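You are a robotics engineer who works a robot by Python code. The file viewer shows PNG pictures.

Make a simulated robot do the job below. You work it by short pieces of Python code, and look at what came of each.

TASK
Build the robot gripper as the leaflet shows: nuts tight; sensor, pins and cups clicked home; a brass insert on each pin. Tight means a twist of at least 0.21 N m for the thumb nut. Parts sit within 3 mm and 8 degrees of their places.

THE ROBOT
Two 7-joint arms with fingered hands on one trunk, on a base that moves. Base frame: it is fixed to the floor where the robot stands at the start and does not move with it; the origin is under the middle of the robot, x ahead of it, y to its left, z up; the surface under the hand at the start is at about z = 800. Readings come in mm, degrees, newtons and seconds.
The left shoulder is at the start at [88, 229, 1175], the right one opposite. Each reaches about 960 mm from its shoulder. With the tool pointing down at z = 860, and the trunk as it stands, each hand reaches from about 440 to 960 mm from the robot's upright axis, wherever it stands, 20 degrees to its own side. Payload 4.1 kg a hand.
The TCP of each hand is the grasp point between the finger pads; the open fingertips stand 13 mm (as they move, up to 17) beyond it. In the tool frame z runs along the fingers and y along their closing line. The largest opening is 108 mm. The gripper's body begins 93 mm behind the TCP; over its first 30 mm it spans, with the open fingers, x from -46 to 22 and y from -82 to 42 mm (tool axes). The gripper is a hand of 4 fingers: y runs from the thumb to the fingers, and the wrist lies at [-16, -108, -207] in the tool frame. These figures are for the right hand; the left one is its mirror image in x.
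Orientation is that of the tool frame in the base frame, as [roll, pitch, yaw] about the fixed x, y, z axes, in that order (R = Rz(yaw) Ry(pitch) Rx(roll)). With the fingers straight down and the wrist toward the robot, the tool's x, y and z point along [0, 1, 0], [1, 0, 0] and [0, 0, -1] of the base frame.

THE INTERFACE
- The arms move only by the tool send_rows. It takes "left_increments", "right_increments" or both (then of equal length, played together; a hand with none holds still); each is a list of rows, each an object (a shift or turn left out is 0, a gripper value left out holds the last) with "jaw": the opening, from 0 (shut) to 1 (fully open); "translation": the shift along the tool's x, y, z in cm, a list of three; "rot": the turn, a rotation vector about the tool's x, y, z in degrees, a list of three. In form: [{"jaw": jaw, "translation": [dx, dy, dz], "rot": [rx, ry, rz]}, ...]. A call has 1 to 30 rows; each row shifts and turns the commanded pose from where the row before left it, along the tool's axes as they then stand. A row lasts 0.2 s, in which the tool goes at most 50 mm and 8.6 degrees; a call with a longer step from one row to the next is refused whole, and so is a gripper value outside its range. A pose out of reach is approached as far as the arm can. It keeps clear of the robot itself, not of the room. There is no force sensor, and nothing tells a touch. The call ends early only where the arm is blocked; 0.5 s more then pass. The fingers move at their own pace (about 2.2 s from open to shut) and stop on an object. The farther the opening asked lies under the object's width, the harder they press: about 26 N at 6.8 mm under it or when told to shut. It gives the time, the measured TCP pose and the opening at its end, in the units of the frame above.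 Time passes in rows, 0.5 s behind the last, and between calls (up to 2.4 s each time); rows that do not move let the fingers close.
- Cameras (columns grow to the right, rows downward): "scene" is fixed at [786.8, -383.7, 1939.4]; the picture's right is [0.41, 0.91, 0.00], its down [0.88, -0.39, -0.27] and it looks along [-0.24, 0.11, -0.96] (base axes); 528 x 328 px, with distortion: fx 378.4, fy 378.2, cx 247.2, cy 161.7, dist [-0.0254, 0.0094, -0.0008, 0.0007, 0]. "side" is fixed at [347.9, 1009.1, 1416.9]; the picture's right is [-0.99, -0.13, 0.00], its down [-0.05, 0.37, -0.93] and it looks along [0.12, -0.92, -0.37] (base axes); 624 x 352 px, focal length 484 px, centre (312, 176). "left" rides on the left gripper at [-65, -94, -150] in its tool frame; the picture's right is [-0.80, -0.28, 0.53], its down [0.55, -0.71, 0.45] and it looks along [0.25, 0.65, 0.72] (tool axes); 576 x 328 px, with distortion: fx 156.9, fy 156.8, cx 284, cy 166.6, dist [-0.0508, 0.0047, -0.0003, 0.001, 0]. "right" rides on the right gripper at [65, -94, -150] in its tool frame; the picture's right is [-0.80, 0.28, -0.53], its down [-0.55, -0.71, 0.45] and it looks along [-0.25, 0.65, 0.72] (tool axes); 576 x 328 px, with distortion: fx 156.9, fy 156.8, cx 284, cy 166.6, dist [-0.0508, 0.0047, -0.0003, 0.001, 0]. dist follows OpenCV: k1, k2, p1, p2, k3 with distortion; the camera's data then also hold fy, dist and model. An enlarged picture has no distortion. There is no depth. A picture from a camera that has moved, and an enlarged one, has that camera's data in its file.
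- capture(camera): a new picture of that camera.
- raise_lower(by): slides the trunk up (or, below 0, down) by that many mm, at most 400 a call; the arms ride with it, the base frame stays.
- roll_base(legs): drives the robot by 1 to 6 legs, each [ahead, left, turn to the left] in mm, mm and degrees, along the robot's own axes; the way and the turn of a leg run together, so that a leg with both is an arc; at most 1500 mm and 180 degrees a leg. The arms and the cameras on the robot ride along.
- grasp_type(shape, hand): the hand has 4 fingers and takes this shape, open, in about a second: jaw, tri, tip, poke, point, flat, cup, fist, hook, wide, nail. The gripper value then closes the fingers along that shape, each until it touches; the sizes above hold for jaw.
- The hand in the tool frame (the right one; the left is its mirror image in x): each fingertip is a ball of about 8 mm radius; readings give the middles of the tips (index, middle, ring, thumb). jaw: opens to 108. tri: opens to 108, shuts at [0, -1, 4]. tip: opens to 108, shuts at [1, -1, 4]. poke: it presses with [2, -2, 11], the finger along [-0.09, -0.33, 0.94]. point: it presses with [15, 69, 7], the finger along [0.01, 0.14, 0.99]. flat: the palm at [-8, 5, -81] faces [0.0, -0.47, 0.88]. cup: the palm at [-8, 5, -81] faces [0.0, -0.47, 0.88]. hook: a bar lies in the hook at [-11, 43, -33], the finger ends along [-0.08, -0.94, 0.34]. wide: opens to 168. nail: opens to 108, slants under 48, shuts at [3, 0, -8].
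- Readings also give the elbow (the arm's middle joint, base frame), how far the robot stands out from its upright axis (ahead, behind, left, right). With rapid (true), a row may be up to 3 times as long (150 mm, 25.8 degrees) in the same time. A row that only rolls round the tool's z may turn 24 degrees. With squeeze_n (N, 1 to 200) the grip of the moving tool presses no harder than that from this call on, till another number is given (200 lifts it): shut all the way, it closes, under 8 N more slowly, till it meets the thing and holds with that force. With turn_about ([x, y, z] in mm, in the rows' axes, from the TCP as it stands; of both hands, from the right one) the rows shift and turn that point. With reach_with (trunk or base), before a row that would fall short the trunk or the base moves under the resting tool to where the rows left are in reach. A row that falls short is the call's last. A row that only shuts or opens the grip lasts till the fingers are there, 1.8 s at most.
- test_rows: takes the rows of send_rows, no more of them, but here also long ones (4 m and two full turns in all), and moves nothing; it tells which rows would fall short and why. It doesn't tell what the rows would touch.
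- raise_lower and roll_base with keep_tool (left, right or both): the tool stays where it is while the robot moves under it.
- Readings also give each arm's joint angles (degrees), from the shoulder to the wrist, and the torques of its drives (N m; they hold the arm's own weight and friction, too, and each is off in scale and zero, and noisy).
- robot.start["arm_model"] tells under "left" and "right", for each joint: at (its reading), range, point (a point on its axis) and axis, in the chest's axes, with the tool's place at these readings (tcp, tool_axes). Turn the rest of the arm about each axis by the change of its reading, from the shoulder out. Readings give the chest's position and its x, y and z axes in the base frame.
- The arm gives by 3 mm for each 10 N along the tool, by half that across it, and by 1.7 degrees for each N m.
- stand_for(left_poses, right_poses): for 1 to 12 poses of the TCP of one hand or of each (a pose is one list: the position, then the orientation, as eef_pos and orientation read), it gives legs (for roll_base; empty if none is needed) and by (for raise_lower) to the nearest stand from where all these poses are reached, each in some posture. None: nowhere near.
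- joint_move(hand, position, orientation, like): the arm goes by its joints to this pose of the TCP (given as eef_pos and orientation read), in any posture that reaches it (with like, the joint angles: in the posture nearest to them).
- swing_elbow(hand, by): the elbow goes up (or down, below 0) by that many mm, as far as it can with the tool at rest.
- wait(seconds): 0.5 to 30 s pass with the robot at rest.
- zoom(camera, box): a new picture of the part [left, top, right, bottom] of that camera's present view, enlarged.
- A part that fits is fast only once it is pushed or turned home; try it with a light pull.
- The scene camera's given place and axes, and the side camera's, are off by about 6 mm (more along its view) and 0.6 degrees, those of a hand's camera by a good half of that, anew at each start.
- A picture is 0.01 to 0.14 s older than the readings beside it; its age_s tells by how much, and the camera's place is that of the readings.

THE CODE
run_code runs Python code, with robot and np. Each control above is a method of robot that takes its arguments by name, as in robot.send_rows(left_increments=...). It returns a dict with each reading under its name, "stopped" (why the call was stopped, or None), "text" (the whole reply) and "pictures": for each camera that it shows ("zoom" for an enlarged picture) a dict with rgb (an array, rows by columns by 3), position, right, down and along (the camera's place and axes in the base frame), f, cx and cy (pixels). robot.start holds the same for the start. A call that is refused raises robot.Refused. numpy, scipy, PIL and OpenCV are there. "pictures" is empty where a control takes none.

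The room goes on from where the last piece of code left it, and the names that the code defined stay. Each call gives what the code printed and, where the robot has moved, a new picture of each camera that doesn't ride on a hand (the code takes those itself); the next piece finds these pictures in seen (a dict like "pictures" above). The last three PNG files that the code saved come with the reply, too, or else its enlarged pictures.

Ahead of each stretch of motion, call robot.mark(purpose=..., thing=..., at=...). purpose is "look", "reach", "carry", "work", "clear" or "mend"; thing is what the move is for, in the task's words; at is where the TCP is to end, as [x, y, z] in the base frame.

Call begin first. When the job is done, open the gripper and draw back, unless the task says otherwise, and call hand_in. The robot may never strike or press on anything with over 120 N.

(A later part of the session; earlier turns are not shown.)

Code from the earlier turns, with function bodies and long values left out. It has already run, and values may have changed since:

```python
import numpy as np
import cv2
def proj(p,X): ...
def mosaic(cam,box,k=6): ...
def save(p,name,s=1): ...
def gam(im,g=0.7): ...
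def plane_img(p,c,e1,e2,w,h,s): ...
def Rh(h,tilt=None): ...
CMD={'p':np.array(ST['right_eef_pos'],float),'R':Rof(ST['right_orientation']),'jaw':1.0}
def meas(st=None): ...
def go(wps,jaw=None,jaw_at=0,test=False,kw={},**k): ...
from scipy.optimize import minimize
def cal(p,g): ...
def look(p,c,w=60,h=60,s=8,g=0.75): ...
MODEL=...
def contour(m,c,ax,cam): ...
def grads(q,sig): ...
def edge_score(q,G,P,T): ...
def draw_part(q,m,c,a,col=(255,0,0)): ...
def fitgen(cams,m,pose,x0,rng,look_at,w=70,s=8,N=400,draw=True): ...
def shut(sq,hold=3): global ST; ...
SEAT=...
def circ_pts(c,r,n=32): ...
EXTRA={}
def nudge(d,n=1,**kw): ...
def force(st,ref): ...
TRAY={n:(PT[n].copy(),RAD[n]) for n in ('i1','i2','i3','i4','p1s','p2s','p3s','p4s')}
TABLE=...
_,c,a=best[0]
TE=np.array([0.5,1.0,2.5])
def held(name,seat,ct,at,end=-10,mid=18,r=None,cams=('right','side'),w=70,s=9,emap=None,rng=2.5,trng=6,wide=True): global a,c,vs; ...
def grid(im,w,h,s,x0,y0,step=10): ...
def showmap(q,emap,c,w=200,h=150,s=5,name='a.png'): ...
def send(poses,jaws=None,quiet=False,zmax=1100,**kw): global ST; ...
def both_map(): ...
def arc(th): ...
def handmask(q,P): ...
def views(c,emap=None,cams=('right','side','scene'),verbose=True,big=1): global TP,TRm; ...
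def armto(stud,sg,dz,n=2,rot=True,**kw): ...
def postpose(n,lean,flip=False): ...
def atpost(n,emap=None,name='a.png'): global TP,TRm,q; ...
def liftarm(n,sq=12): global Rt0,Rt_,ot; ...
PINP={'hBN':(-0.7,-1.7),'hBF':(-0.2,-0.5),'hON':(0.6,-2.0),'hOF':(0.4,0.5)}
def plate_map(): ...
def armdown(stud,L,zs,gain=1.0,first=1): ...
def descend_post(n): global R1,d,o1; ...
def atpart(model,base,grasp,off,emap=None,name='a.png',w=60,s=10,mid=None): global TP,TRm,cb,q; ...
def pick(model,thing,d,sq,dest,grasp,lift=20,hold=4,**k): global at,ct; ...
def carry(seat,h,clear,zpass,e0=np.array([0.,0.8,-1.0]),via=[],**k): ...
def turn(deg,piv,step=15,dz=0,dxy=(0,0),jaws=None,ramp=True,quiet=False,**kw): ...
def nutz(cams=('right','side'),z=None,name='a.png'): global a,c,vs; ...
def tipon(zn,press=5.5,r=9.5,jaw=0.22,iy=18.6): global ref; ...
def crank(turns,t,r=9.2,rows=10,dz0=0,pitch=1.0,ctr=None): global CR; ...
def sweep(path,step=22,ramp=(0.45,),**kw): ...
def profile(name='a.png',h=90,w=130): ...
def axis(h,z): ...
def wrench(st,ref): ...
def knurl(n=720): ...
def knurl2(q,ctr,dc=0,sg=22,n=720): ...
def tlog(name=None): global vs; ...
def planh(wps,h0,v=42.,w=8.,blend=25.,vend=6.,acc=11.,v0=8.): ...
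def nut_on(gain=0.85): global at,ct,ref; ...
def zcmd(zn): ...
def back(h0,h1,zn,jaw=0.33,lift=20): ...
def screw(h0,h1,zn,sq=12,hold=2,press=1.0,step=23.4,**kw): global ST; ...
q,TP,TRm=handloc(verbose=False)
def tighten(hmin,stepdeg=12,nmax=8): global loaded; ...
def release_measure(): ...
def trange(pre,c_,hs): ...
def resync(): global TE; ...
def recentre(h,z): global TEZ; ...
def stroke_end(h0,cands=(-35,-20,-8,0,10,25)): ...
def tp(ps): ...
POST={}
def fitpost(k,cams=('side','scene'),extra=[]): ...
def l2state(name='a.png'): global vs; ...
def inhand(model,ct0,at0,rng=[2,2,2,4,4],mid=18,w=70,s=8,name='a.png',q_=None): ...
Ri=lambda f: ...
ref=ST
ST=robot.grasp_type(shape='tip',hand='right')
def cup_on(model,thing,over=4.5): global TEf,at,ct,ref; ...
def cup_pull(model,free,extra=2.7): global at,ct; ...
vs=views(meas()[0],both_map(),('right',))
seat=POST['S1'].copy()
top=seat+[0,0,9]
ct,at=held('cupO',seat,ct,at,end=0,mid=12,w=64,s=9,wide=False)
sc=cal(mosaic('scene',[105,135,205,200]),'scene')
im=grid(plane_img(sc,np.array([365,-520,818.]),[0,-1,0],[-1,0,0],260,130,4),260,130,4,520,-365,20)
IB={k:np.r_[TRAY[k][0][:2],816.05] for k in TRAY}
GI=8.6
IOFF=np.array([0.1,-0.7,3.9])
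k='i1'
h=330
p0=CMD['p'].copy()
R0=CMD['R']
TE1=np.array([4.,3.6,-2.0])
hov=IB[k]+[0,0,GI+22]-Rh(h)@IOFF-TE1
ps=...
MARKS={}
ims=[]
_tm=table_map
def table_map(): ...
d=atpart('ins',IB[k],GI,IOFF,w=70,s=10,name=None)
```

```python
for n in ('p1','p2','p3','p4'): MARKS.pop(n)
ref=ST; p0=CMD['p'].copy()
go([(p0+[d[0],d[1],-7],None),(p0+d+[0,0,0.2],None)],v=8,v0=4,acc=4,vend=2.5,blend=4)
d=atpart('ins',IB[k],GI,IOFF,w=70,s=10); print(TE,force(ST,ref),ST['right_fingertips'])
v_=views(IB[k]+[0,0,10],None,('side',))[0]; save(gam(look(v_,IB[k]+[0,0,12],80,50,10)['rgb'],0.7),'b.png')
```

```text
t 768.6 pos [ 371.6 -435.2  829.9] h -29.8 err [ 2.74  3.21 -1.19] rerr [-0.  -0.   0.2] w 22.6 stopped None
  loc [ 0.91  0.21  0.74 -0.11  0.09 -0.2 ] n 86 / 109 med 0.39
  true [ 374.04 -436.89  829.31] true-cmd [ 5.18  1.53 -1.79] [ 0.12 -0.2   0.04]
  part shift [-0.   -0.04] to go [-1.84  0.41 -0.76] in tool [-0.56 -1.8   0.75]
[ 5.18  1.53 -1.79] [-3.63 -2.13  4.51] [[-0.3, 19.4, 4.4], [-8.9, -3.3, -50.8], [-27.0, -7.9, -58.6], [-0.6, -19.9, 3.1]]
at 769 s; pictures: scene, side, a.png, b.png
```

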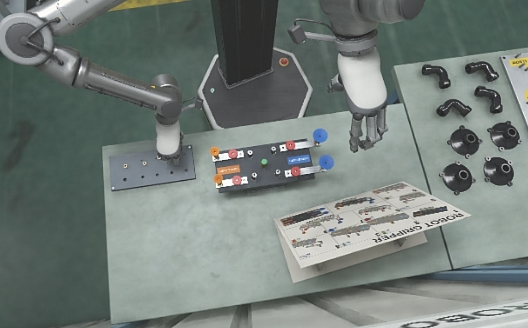

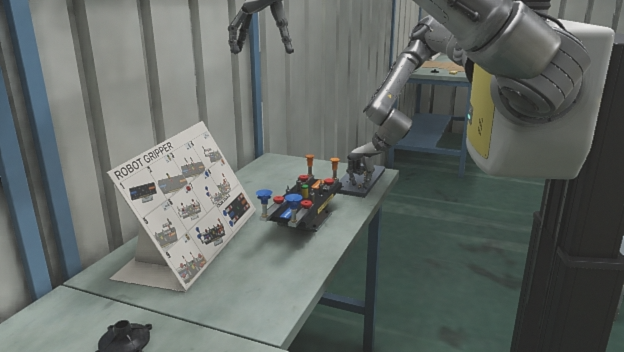

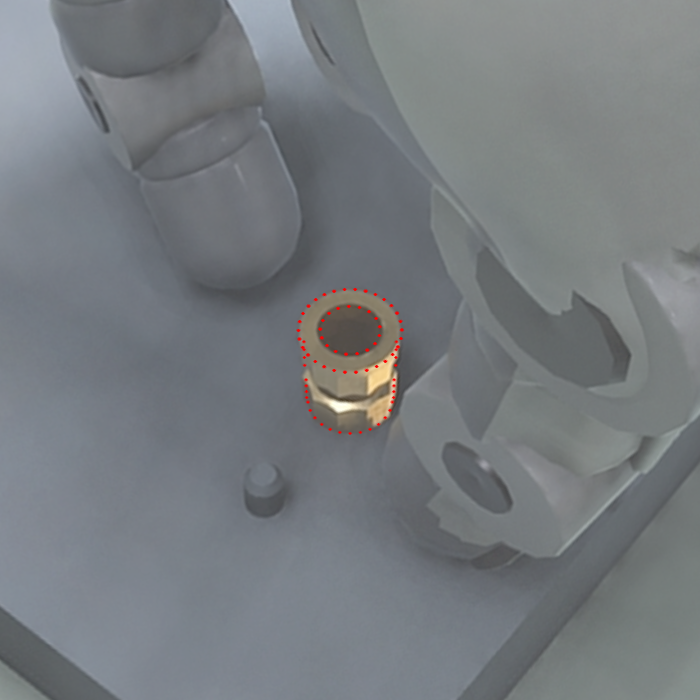

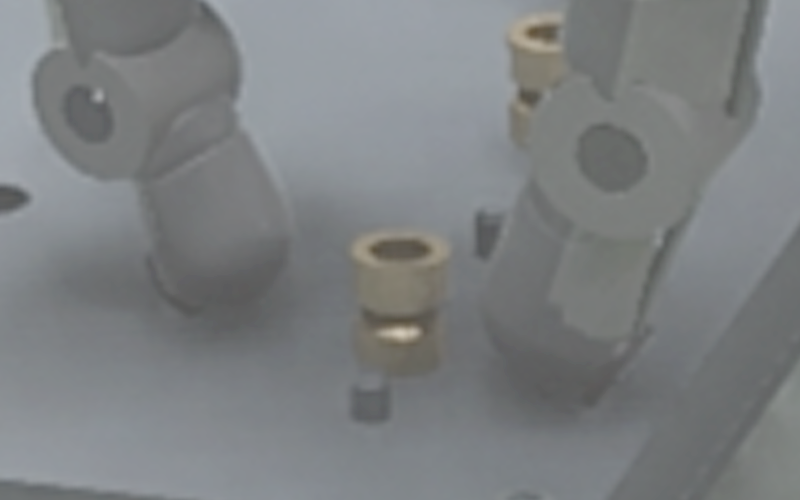

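```python
def ins_pick(k,d,dest,sq=6,gain=0.95,thr=0.8):
    global ct,at,vs
    dd=np.r_[d[:2]*gain,min(0,d[2])] if np.linalg.norm(d[:2])>thr or d[2]<-1 else np.zeros(3)
    ct=TRm.T@(cb-TP-dd); at=TRm.T@np.array([0,0,1.])
    if dd.any(): nudge(dd,quiet=True)
    shut(sq,3); TRAY.pop(k)
    robot.mark(purpose="carry",thing="brass insert",at=[float(v) for v in dest])
    send([(CMD['p']+[0,0,z],CMD['R']) for z in (3,9,17,25)],quiet=True); print(ST['right_fingertips'],ST['right_width'])
    ct,at=held('ins',meas()[0],ct,at,end=0,mid=7,emap=both_map(),cams=('right','side'),w=40,s=14,rng=2,trng=8,wide=False)
ins_pick('i1',d,SEAT['hBN']+[0,0,44])
```

```text
shut t 770.5 pos [ 371.4 -435.8  830.5] h -30.0 err [4.29 2.22 0.16] rerr [-0.11 -0.4  -0.  ] w 4.1 stopped None
  tips [[1.1, 9.4, 4.9], [-9.7, -4.9, -53.1], [-27.0, -6.3, -60.4], [0.8, -11.1, 3.1]]
[[1.1, 9.9, 5.4], [-8.7, -2.4, -63.5], [-27.3, -4.1, -71.0], [0.8, -11.1, 3.1]] 3.3
  loc [ 0.91 -0.73  0.33  0.28  0.07  0.15] n 77 / 103 med 0.32
  true [ 371.34 -435.6   853.18] true-cmd [ 4.23  2.42 -2.16] [-0.14  0.2   0.08]
  end off [ -1.59   4.97 -14.67] tilt [  6.05 -20.88] in tool [ 3.98 -4.34 14.24] [-0.27  0.27 -0.92] scores [543]
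at 772 s; pictures: scene, side, a.png
```

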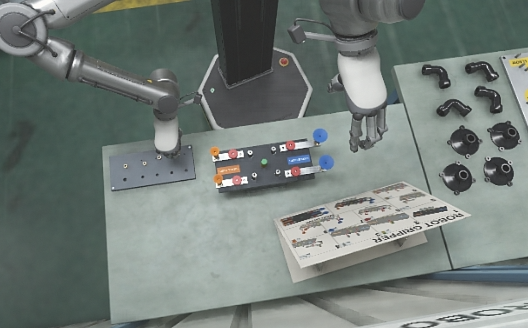

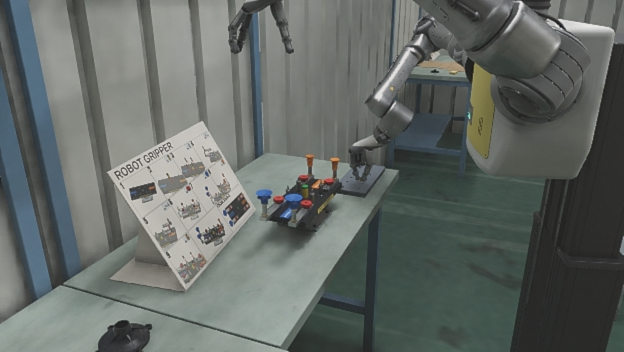

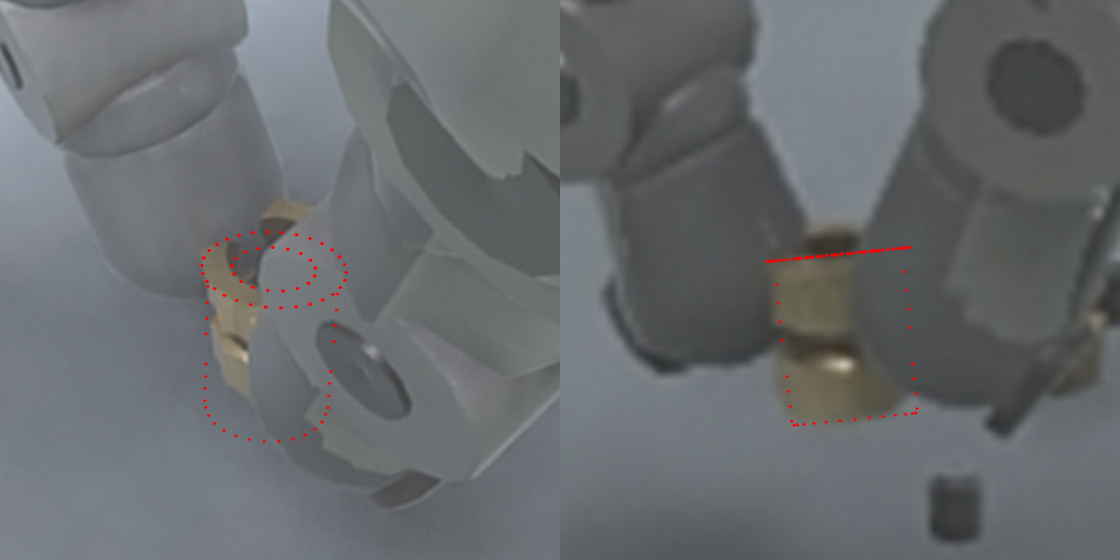

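```python
def yellow(q_):
    f=q_['rgb'].astype(np.float32); y=(f[...,0]-f[...,2])/(f.sum(2)/3+25); y=np.clip((y-0.02)/0.22,0,1)*160
    o=dict(q_); o['rgb']=np.repeat(y[...,None],3,2).astype(np.uint8); return o
MODEL['insH']=dict(seg=[(0.4,4.5,3.6,4.5),(6.2,4.6,10.2,4.6)],circ=[(11.9,5.1),(0.1,4.4,'f')])
def insfit(ct0,at0,cams=('right','side'),emap=None,name='a.png',fresh=True,w=36,s=15,ref_=None,prior=1.0,extra=None):
    global vs,c,a
    if fresh: vs=views(meas()[0]+meas()[1]@(ct0+at0*6),emap,cams)
    ctr=TP+TRm@(ct0+at0*6); qs=[look(v,ctr,w,w,s) for v in vs]; ys=[yellow(q_) for q_ in qs]
    G=[grads(y_,s*0.16) for y_ in ys]
    def pose(x):
        a_=at0+np.r_[np.radians(x[3:5]),0]; a_/=np.linalg.norm(a_); return TP+TRm@(ct0+x[:3]-(a_-at0)*9),TRm@a_
    pts=[np.argwhere(y_['rgb'][::3,::3,0]>110)[:,::-1]*3. for y_ in ys]
    def f(x):
        c_,a_=pose(x); sc_=0
        for y_,g_,P_ in zip(ys,G,pts):
            P,T=contour(MODEL['insH'],c_,a_,y_['position']); sc_+=edge_score(y_,g_,P,T)
            hull=cv2.convexHull(proj(y_,P).astype(np.float32))[:,0]; e_=np.roll(hull,-1,0)-hull; n_=np.c_[e_[:,1],-e_[:,0]]; n_/=np.linalg.norm(n_,axis=1)[:,None]+1e-9
            if ((hull.mean(0)-hull)*n_).sum()>0: n_=-n_
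            out=((P_[:,None,:]-hull[None])*n_[None]).sum(2).max(1)/s; sc_-=3*np.sum((np.clip(out-0.1,0,0.8))*(out<2.5))
        return -sc_+prior*(np.sum((x[:3]/[1.5,1,1])**2)*4+np.sum((x[3:]/[7,4])**2)*4)
    rs=np.random.RandomState(0); X=rs.uniform(-1,1,(150,5))*[1.8,1.2,1.2,9,5]; X[0]=0; v=np.array([f(x) for x in X]); best=None
    for x in X[np.argsort(v)[:4]]:
        r=minimize(f,x,method='Nelder-Mead',options=dict(initial_simplex=np.vstack([x,x+np.diag([.4,.4,.4,2,2])]),xatol=0.02,fatol=0.2,maxfev=250))
        if best is None or r.fun<best.fun: best=r
    c,a=pose(best.x)
    for q_ in qs: draw_part(q_,MODEL['insH'],c,a)
    if extra: extra(qs)
    save(np.hstack([q_['rgb'] for q_ in qs]),name)
    print('  in tool',TRm.T@(c-TP),TRm.T@a,'tilt',np.degrees(a[:2]),'' if ref_ is None else ('off',c-ref_))
    return TRm.T@(c-TP),TRm.T@a
ct,at=insfit(np.array([0.6,-0.7,13.6]),np.array([0,0,-1.]),fresh=False)
```

```text
in tool [ 0.23 -1.09 14.76] [-0.    0.07 -1.  ] tilt [ 3.78 -2.08]
at 772 s; pictures: a.png
```

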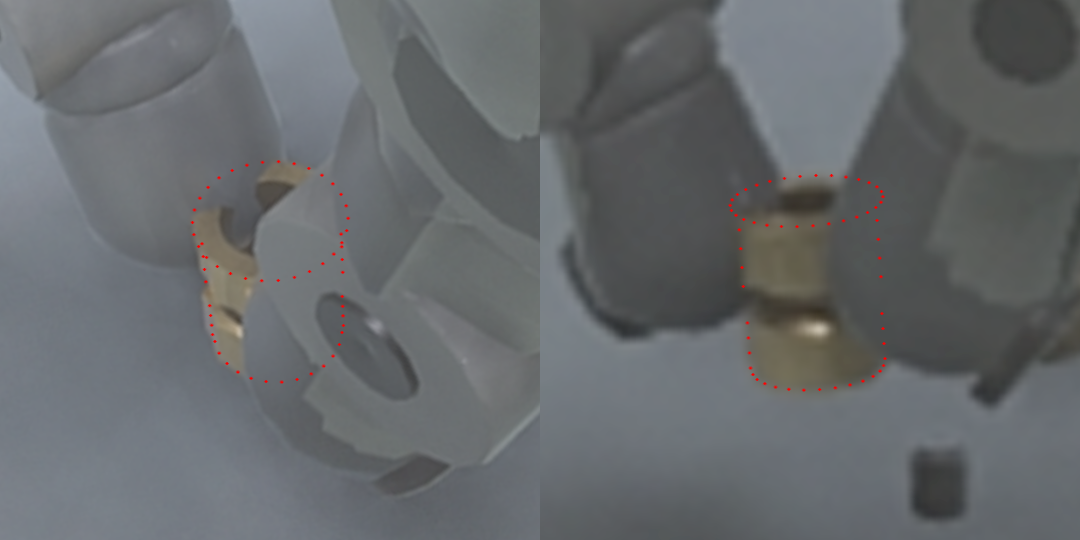

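```python
PINF={'hBN':([-0.31,0.09,0.31],(-0.22,-2.06)),'hBF':([0.02,0.17,0.28],(1.2,-2.28)),'hON':([-0.19,-0.17,0.24],(0.79,-1.84)),'hOF':([-0.14,0.51,0.13],(0.25,0.51))}
for n in PINF: PINP[n]=PINF[n][1]
def pinpt(n,s):
    ax=np.r_[np.radians(PINF[n][1]),1]; return SEAT[n]+PINF[n][0]+ax/np.linalg.norm(ax)*s
def nosefit(n):
    """nose top as the present views see it"""
    m=dict(seg=[(-9.3,2.35,-1.7,2.35),(-25,7,-12,7)],circ=[(0,1.4),(-10.9,6.25),(-11.75,7,'f')]); ax=pinpt(n,1)-pinpt(n,0); b=pinpt(n,41.9)
    x,c_,_,qs=fitgen(vs,m,lambda x:(b+[x[0],x[1],0],ax),[0,0],[.8,.8],b-[0,0,6],w=40,s=12,N=30); print('  nose shift',x); save(np.hstack([q_['rgb'] for q_ in qs]),'b.png'); return c_
def ins_carry(n,h0,h=362,e0=np.array([3.6,3.2,-2.0])):
    global ct,at,top
    top=pinpt(n,41.9); hov=top+[0,0,6]-Rh(h)@ct-e0; p0=CMD['p'].copy(); dd=(hov-p0)*[1,1,0]; L=np.linalg.norm(dd); dd/=L
    ps=planh([(np.r_[(p0+dd*12)[:2],974],h0+4),(np.r_[hov[:2],972],h),(hov,h)],h0,v=44,w=8.2,blend=[45,24],v0=10,acc=10,vend=4)
    if tp(ps+[(hov-[0,0,19],Rh(h))]):
        send(ps); print(ST['right_fingertips'],ST['right_joint angles'])
        ct,at=insfit(ct,at,ref_=top); top=nosefit(n); print('  off',c-top,TE)
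ins_carry('hBN',330)
```

```text
15 every row is in reach
 t 775.0 pos [ 494.4 -176.2  932.4] h 2.5 err [ 2.53  3.09 -2.59] rerr [-0.   0.   0.5] w 3.3 stopped None
[[1.1, 9.9, 5.4], [-8.7, -2.4, -63.5], [-27.3, -4.1, -71.0], [0.8, -11.1, 3.1]] [57.6, 62.4, -67.9, 130.2, -142.1, 78.4, -98.4]
  loc [-0.29 -0.04  0.97 -0.05  0.04  0.01] n 737 / 924 med 0.55
  true [ 495.   -177.07  933.26] true-cmd [ 3.13  2.22 -1.73] [-0.    0.    0.48]
  in tool [ 0.47 -2.29 14.96] [ 0.04  0.05 -1.  ] tilt [2.73 2.18] ('off', array([-1.69, -0.79,  6.07]))
  nose shift [-0.12 -0.21]
  off [-1.57 -0.58  6.07] [ 3.13  2.22 -1.73]
at 775 s; pictures: scene, side, a.png, b.png
```

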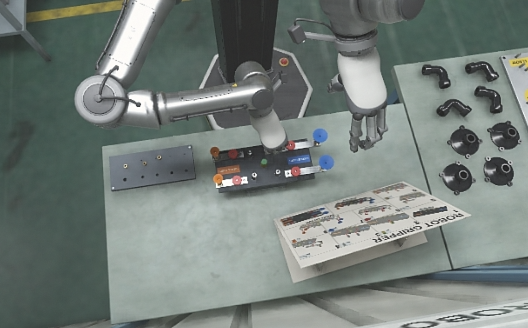

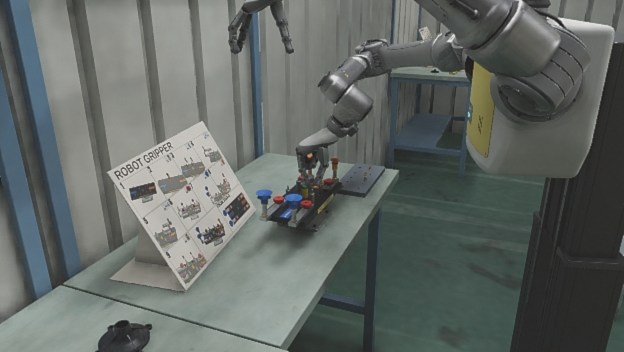

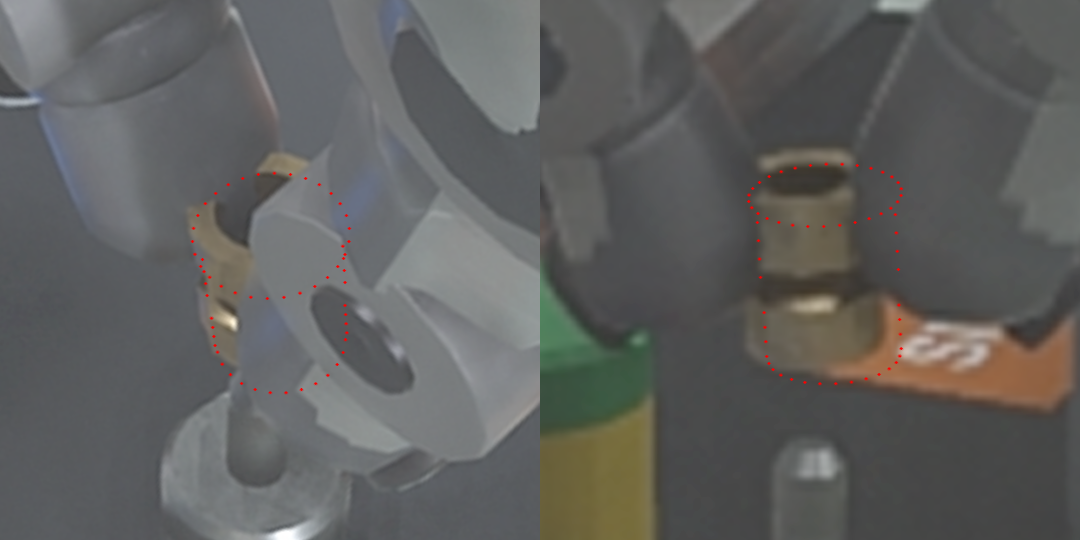

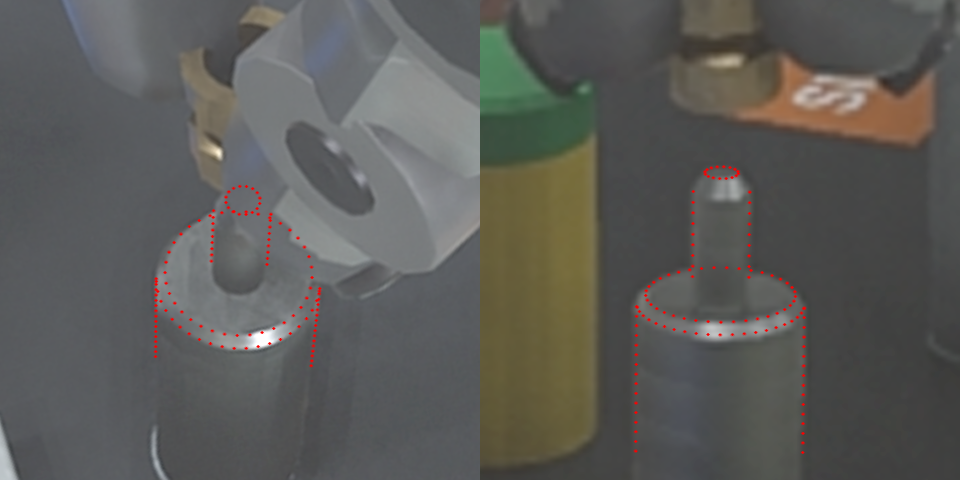

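```python
def yellow(q_):
    f=q_['rgb'].astype(np.float32); R_,G_,B_=f[...,0],f[...,1],f[...,2]
    y=((R_-B_)-3.0*np.maximum(0,(R_-G_)-0.9*(G_-B_)-2))/(f.sum(2)/3+25); y=np.clip((y-0.02)/0.2,0,1)*160
    o=dict(q_); o['rgb']=np.repeat(y[...,None],3,2).astype(np.uint8); return o
ct,at=insfit(np.array([0.4,-0.9,14.3]),np.array([0,0.02,-1.]),fresh=False,ref_=top)
```

```text
in tool [ 0.46 -1.59 14.59] [-0.    0.03 -1.  ] tilt [ 1.86 -0.19] ('off', array([-0.87, -0.56,  6.44]))
at 775 s; pictures: a.png
```

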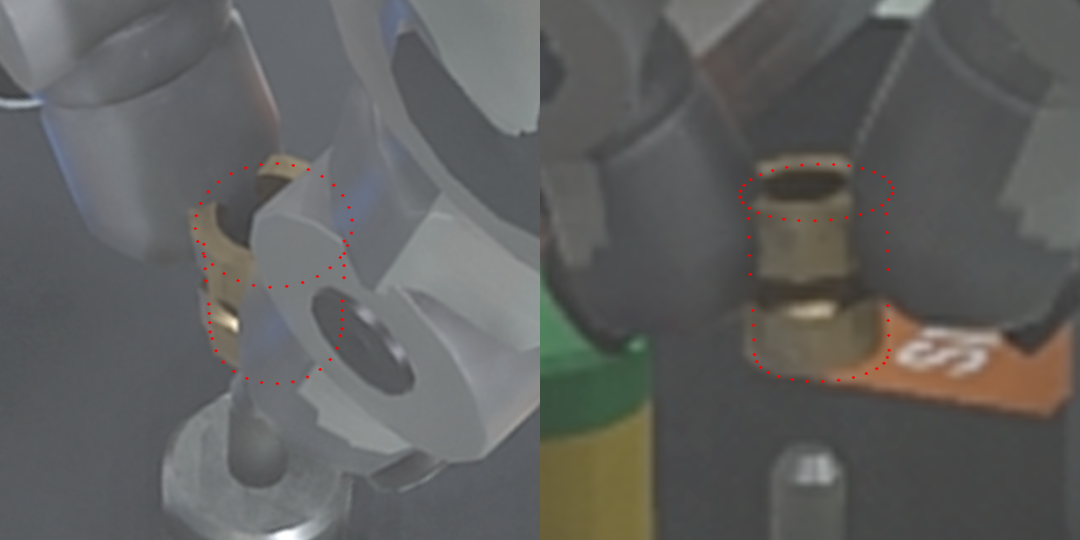

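```python
ct=np.array([0.5,-1.1,14.0]); at=np.array([0,0.03,-1.]); ref=ST
robot.mark(purpose="carry",thing="brass insert",at=[float(v) for v in pinpt('hBN',31)+[0,0,14]])
p0=CMD['p']+[0.45,0.5,0]
send([(p0-[0,0,z],CMD['R']) for z in (2.5,5,7.5,10,12.5)],quiet=True)
ct,at=insfit(ct,at,ref_=top); print(force(ST,ref),TE,ST['right_fingertips'])
```

```text
loc [ 0.04  0.89 -2.04 -0.01  0.14  0.01] n 667 / 855 med 0.57
  true [ 494.78 -176.09  921.04] true-cmd [ 2.46  2.7  -1.46] [ 0.01 -0.04  0.46]
  in tool [ 0.55 -1.43 13.06] [ 0.06 -0.02 -1.  ] tilt [-1.06  3.11] ('off', array([-0.92,  0.52, -4.26]))
[ 0.26  1.79 -2.97] [ 2.46  2.7  -1.46] [[1.1, 9.9, 5.4], [-8.7, -2.4, -63.5], [-27.3, -4.1, -71.0], [0.8, -11.1, 3.1]]
at 776 s; pictures: scene, side, a.png
```

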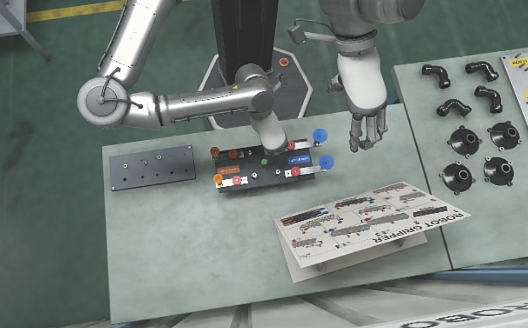

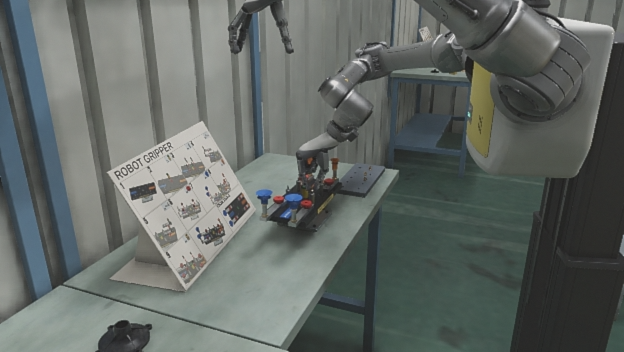

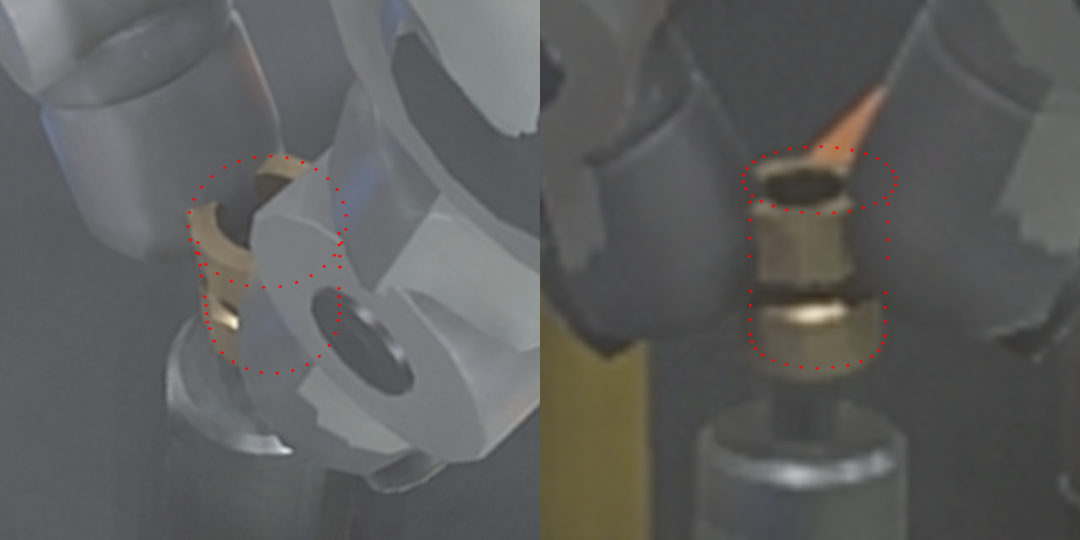

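```python
MODEL['insS']=dict(seg=[(0.4,4.5,3.6,4.5),(6.2,4.6,10.2,4.6)],circ=[(11.9,5.1),(11.9,2.95),(0.1,4.4,'f')])
def ins_check(n,cams=('right','side'),name='a.png',fresh=True):
    global vs
    b=pinpt(n,31); ax=pinpt(n,32)-b
    if fresh: vs=views(b+[0,0,5],None,cams,verbose=False)
    x,c_,a_,qs=fitgen(vs,MODEL['insS'],lambda x:(b+x[:3],ax),[0,0,0.3],[.8,.8,1.2],b+[0,0,4],w=36,s=13,N=80); print(n,'insert off the shoulder middle',x)
    im=np.hstack([q_['rgb'] for q_ in qs])
    if name: save(im,name)
    return im
p0=CMD['p']+[0.5,0.1,0]; dz=TP[2]-(pinpt('hBN',31)[2]+14.0)-0.1; print(dz)
send([(p0-[0,0,dz*f],CMD['R']) for f in (.35,.7,1,1,1,1)],[None,None,None,0.21,None,None],quiet=True)
im=ins_check('hBN'); print(TE,TP,ST['right_fingertips'])
```

```text
5.59619554776989
hBN insert off the shoulder middle [ 1.3   0.35 -0.06]
[ 3.62  2.93 -2.17] [ 496.44 -175.77  914.73] [[0.1, 18.7, 4.1], [-8.4, -3.4, -52.2], [-27.3, -8.2, -60.0], [-0.6, -19.9, 3.7]]
at 779 s; pictures: scene, side, a.png
```

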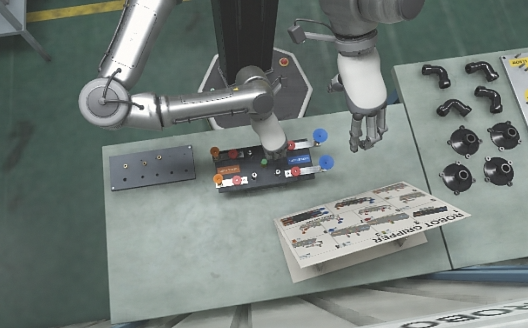

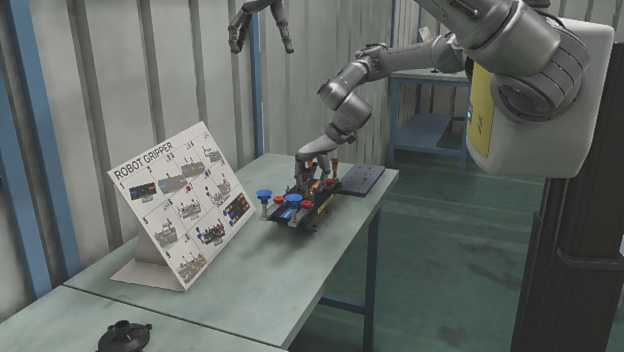

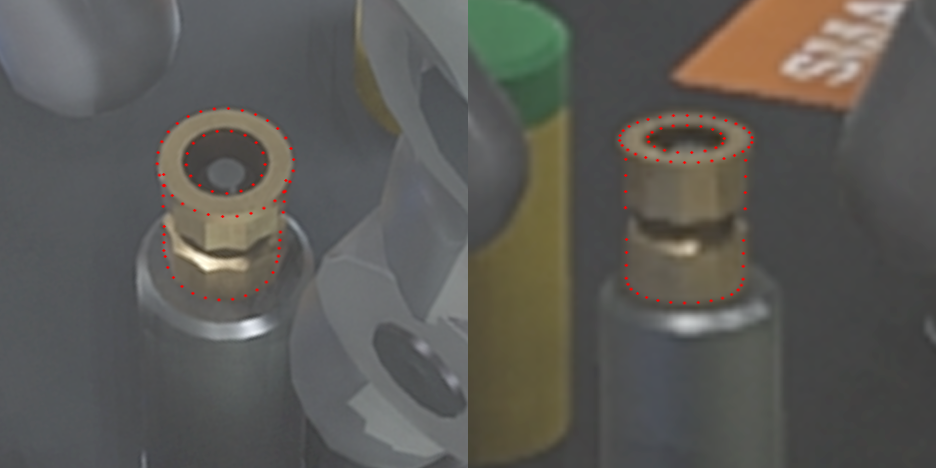

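```python
MODEL['pinB']=dict(seg=[(0.7,7,30.2,7)],circ=[(0.1,6.95,'f'),(30.15,7,'f'),(31,6.25,'f'),(42.9,5.1)])
def pinfit(n,model='pin',cams=('right','side'),name='a.png',fresh=True):
    global vs
    if fresh: vs=views(SEAT[n]+[0,0,22],None,cams,verbose=False,big=1.5)
    def pose(x):
        ax=np.r_[np.radians(x[3:5]),1]; return SEAT[n]+x[:3],ax/np.linalg.norm(ax)
    x,c_,a_,qs=fitgen(vs,MODEL[model],pose,np.r_[PINF[n][0],PINF[n][1]],[.4,.4,.5,2,2],SEAT[n]+[0,0,21],w=56,s=10,N=200); print(n,x)
    if name: save(np.hstack([q_['rgb'] for q_ in qs]),name)
    return x
x=pinfit('hBN','pinB'); x=pinfit('hBF','pin',name='b.png')
```

```text
hBN [ 0.06 -0.37  0.15  0.95 -0.85]
hBF [ 0.13  0.02  0.14  1.1  -2.31]
at 779 s; pictures: a.png, b.png
```

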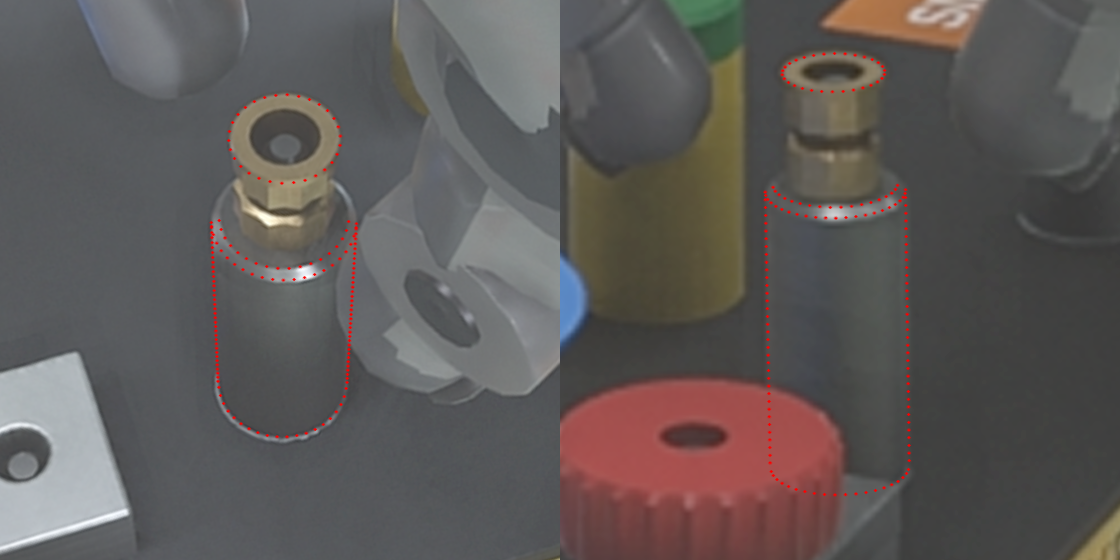

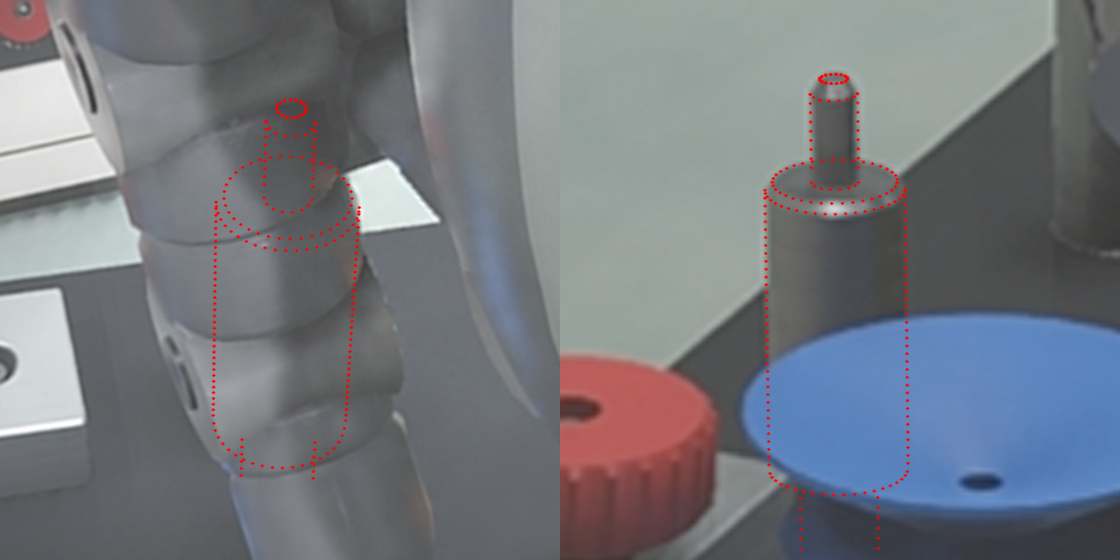

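```python
MODEL['pinB']=dict(seg=[(0.7,7,30.2,7)],circ=[(0.1,6.95,'f'),(30.15,7,'f'),(31,6.25,'f')])
x=pinfit('hBN','pinB',fresh=False)
x=pinfit('hBN','pinB',cams=('right','side','scene'),name=None)
save(np.hstack([gam(look(v,SEAT['hBN']+[0,0,1],24,24,22)['rgb'],0.6) for v in vs[:2]]),'b.png')
```

```text
hBN [-0.34  0.19 -0.08  1.45 -1.91]
hBN [ 0.16 -0.4   0.07  0.6  -0.69]
at 779 s; pictures: a.png, b.png
```

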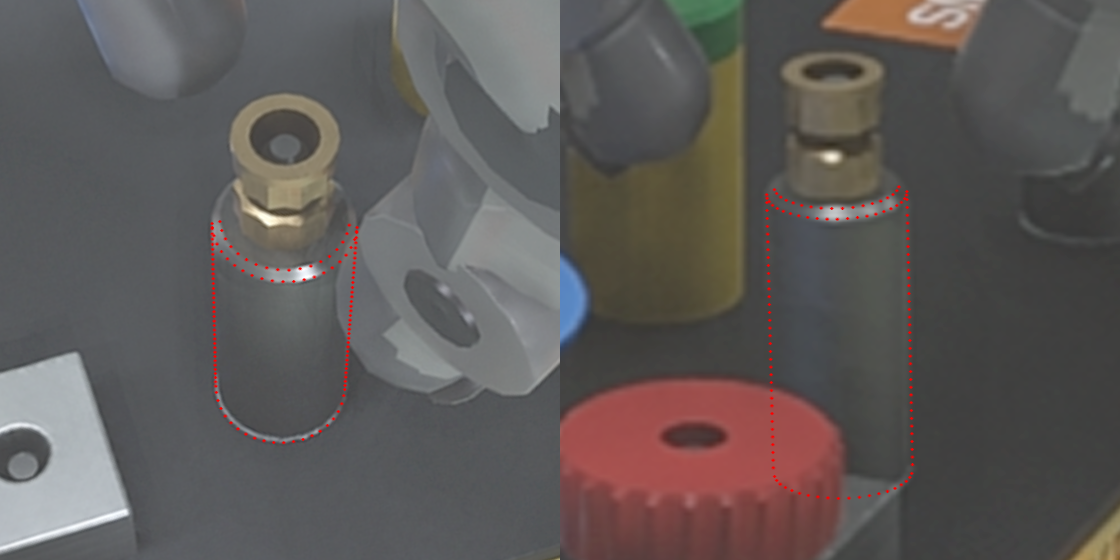

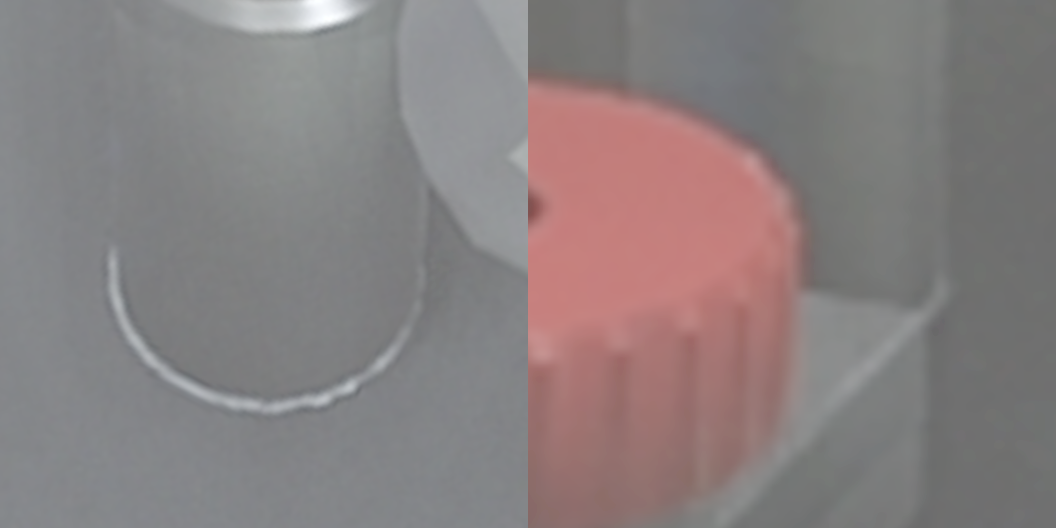

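```python
PINF['hBN']=([0.1,-0.38,0.12],(0.8,-0.8)); PINP['hBN']=PINF['hBN'][1]
robot.mark(purpose="work",thing="pin",at=[float(v) for v in pinpt('hBN',27)])
d=pinpt('hBN',23)-(TP+TRm@np.array([0.5,-0.8,3.9])); print(d); p0=CMD['p'].copy()
send([(p0+np.r_[d[:2]*min(1,f*2),d[2]*f],CMD['R']) for f in (.2,.5,.8,1)],quiet=True)
x0=pinfit('hBN','pinB',name='b.png'); print(TRm.T@(pinpt('hBN',23)-TP),TE)
```

```text
[ -0.37   0.09 -17.65]
hBN [ 0.13 -0.32  0.06  0.71 -0.77]
[ 0.27 -0.86  5.48] [ 3.69  3.17 -0.59]
at 780 s; pictures: scene, side, b.png
```

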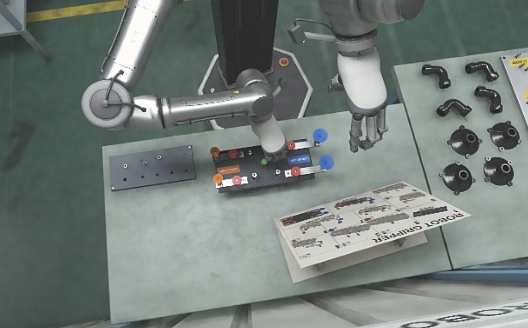

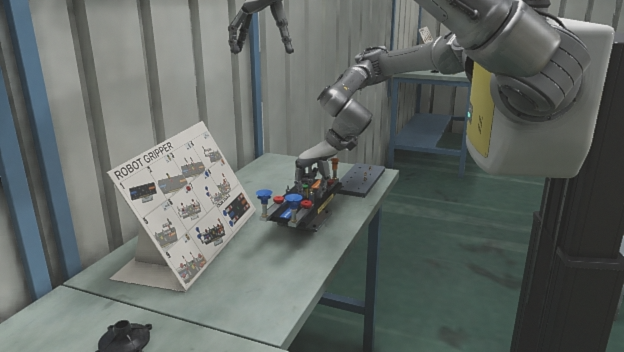

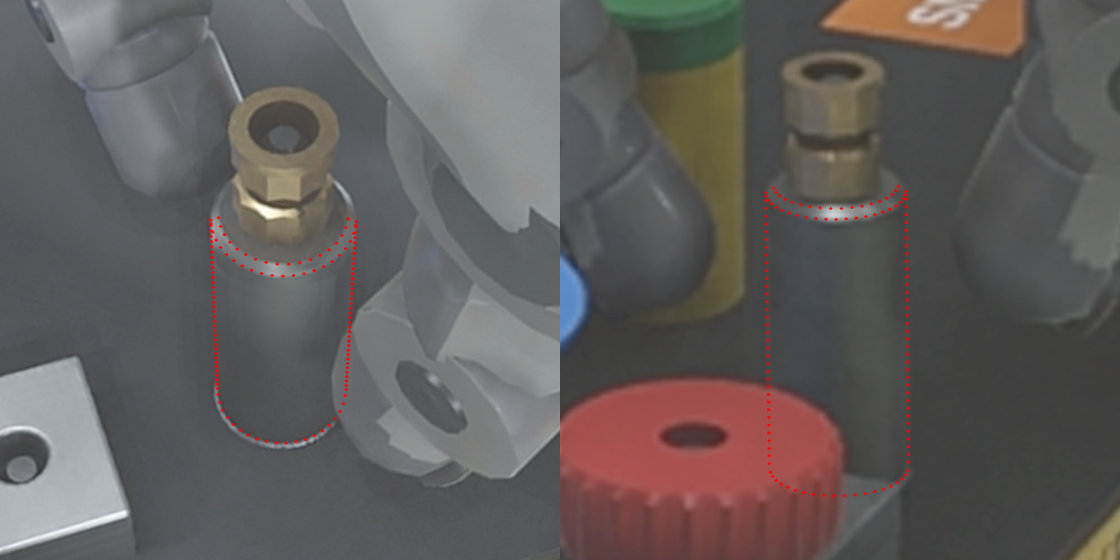

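```python
shut(8,2); ref=ST; x1=pinfit('hBN','pinB',name=None); TEa=TE.copy(); p0=CMD['p'].copy()
send([(p0+[0,0,z],CMD['R']) for z in (1.2,2.3,3.0)],quiet=True)
x2=pinfit('hBN','pinB'); print(TEa,TE,force(ST,ref),ST['right_fingertips'])
```

```text
shut t 781.8 pos [ 496.1 -174.5  896.9] h 2.5 err [ 3.65  4.1  -2.34] rerr [-0.   0.   0.5] w 10.6 stopped None
  tips [[1.1, 12.0, 4.1], [-8.8, -4.2, -58.6], [-26.8, -7.4, -68.3], [-0.7, -13.2, 3.1]]
hBN [ 0.14 -0.35  0.07  1.54 -0.13]
hBN [ 0.1  -0.35  0.15  0.99  0.32]
[ 3.69  3.36 -1.78] [ 3.27  3.61 -3.6 ] [ 0.75 -0.1   3.72] [[1.1, 12.0, 4.1], [-9.3, -2.4, -63.1], [-27.5, -4.1, -70.6], [-0.7, -13.2, 3.1]]
at 783 s; pictures: scene, side, a.png
```

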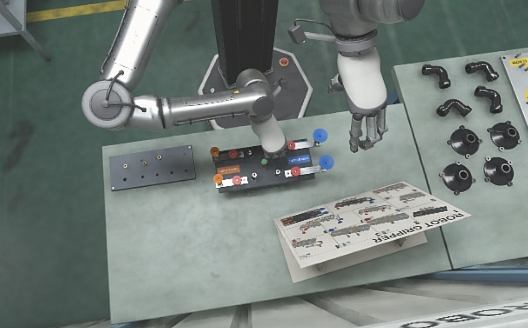

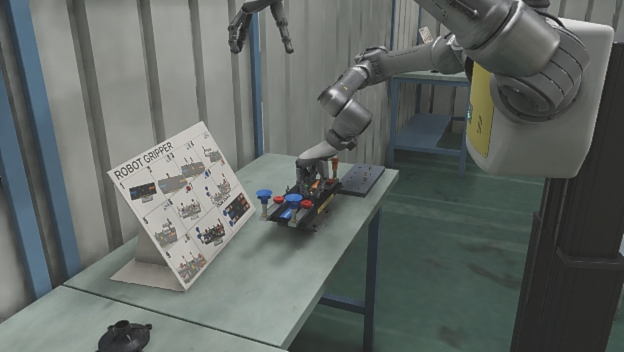

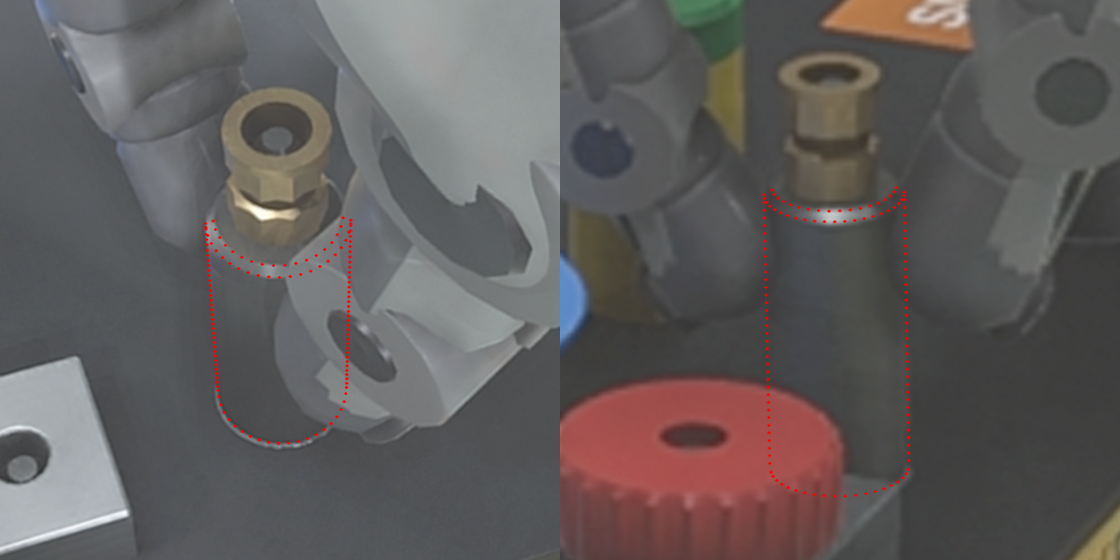

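```python
PINF['hBN']=([0.1,-0.35,0.12],(1.0,0.2)); PINP['hBN']=PINF['hBN'][1]
def ins_reach(k,h0,pre,h=330,TE1=np.array([4.2,2.4,-1.8])):
    global d
    p0=CMD['p'].copy(); R0=CMD['R']; hov=IB[k]+[0,0,GI+18]-Rh(h)@IOFF-TE1
    dd=(hov-p0)*[1,1,0]; dd/=np.linalg.norm(dd)
    ps=[(p0+[0,0,z],R0) for z in pre]+planh([(np.r_[p0[:2],940],h0),(np.r_[(p0+dd*45)[:2],974],h0-5),(np.r_[(hov-dd*45)[:2],970],h+4),(np.r_[hov[:2],885],h),(hov,h)],h0,v=46,w=8.2,blend=[10,25,35,25],v0=7,acc=11,vend=5)
    if tp(ps+[(hov-[0,0,19],Rh(h))]):
        robot.mark(purpose="reach",thing="brass insert",at=[float(v) for v in IB[k]+[0,0,GI+4.6]])
        send(ps,[0.22 if pre else None]+[None]*(len(ps)-1)); d=atpart('ins',IB[k],GI,IOFF,w=70,s=10); print(ST['right_joint angles'])
GI=9.2
ins_reach('i2',362,(-2.2,-2.2,-1.5))
save(ins_check('hBN',cams=('side','scene'),name=None),'b.png')
```

```text
19 every row is in reach
 t 787.0 pos [ 358.7 -495.5  846.2] h -29.5 err [ 5.63  3.22 -2.75] rerr [-0.1  -0.17  0.5 ] w 24.7 stopped None
  loc [-0.68 -0.09  0.01  0.   -0.03 -0.05] n 142 / 148 med 0.10
  true [ 358.48 -496.15  846.5 ] true-cmd [ 5.41  2.57 -2.45] [-0.19 -0.21  0.38]
  part shift [ 0.11 -0.05] to go [ -1.11  -0.21 -17.35] in tool [-0.71 -0.95 17.34]
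[32.8, 100.3, -78.3, 130.4, -164.3, 51.7, -68.3]
hBN insert off the shoulder middle [0.49 0.36 0.33]
at 787 s; pictures: scene, side, a.png, b.png
```

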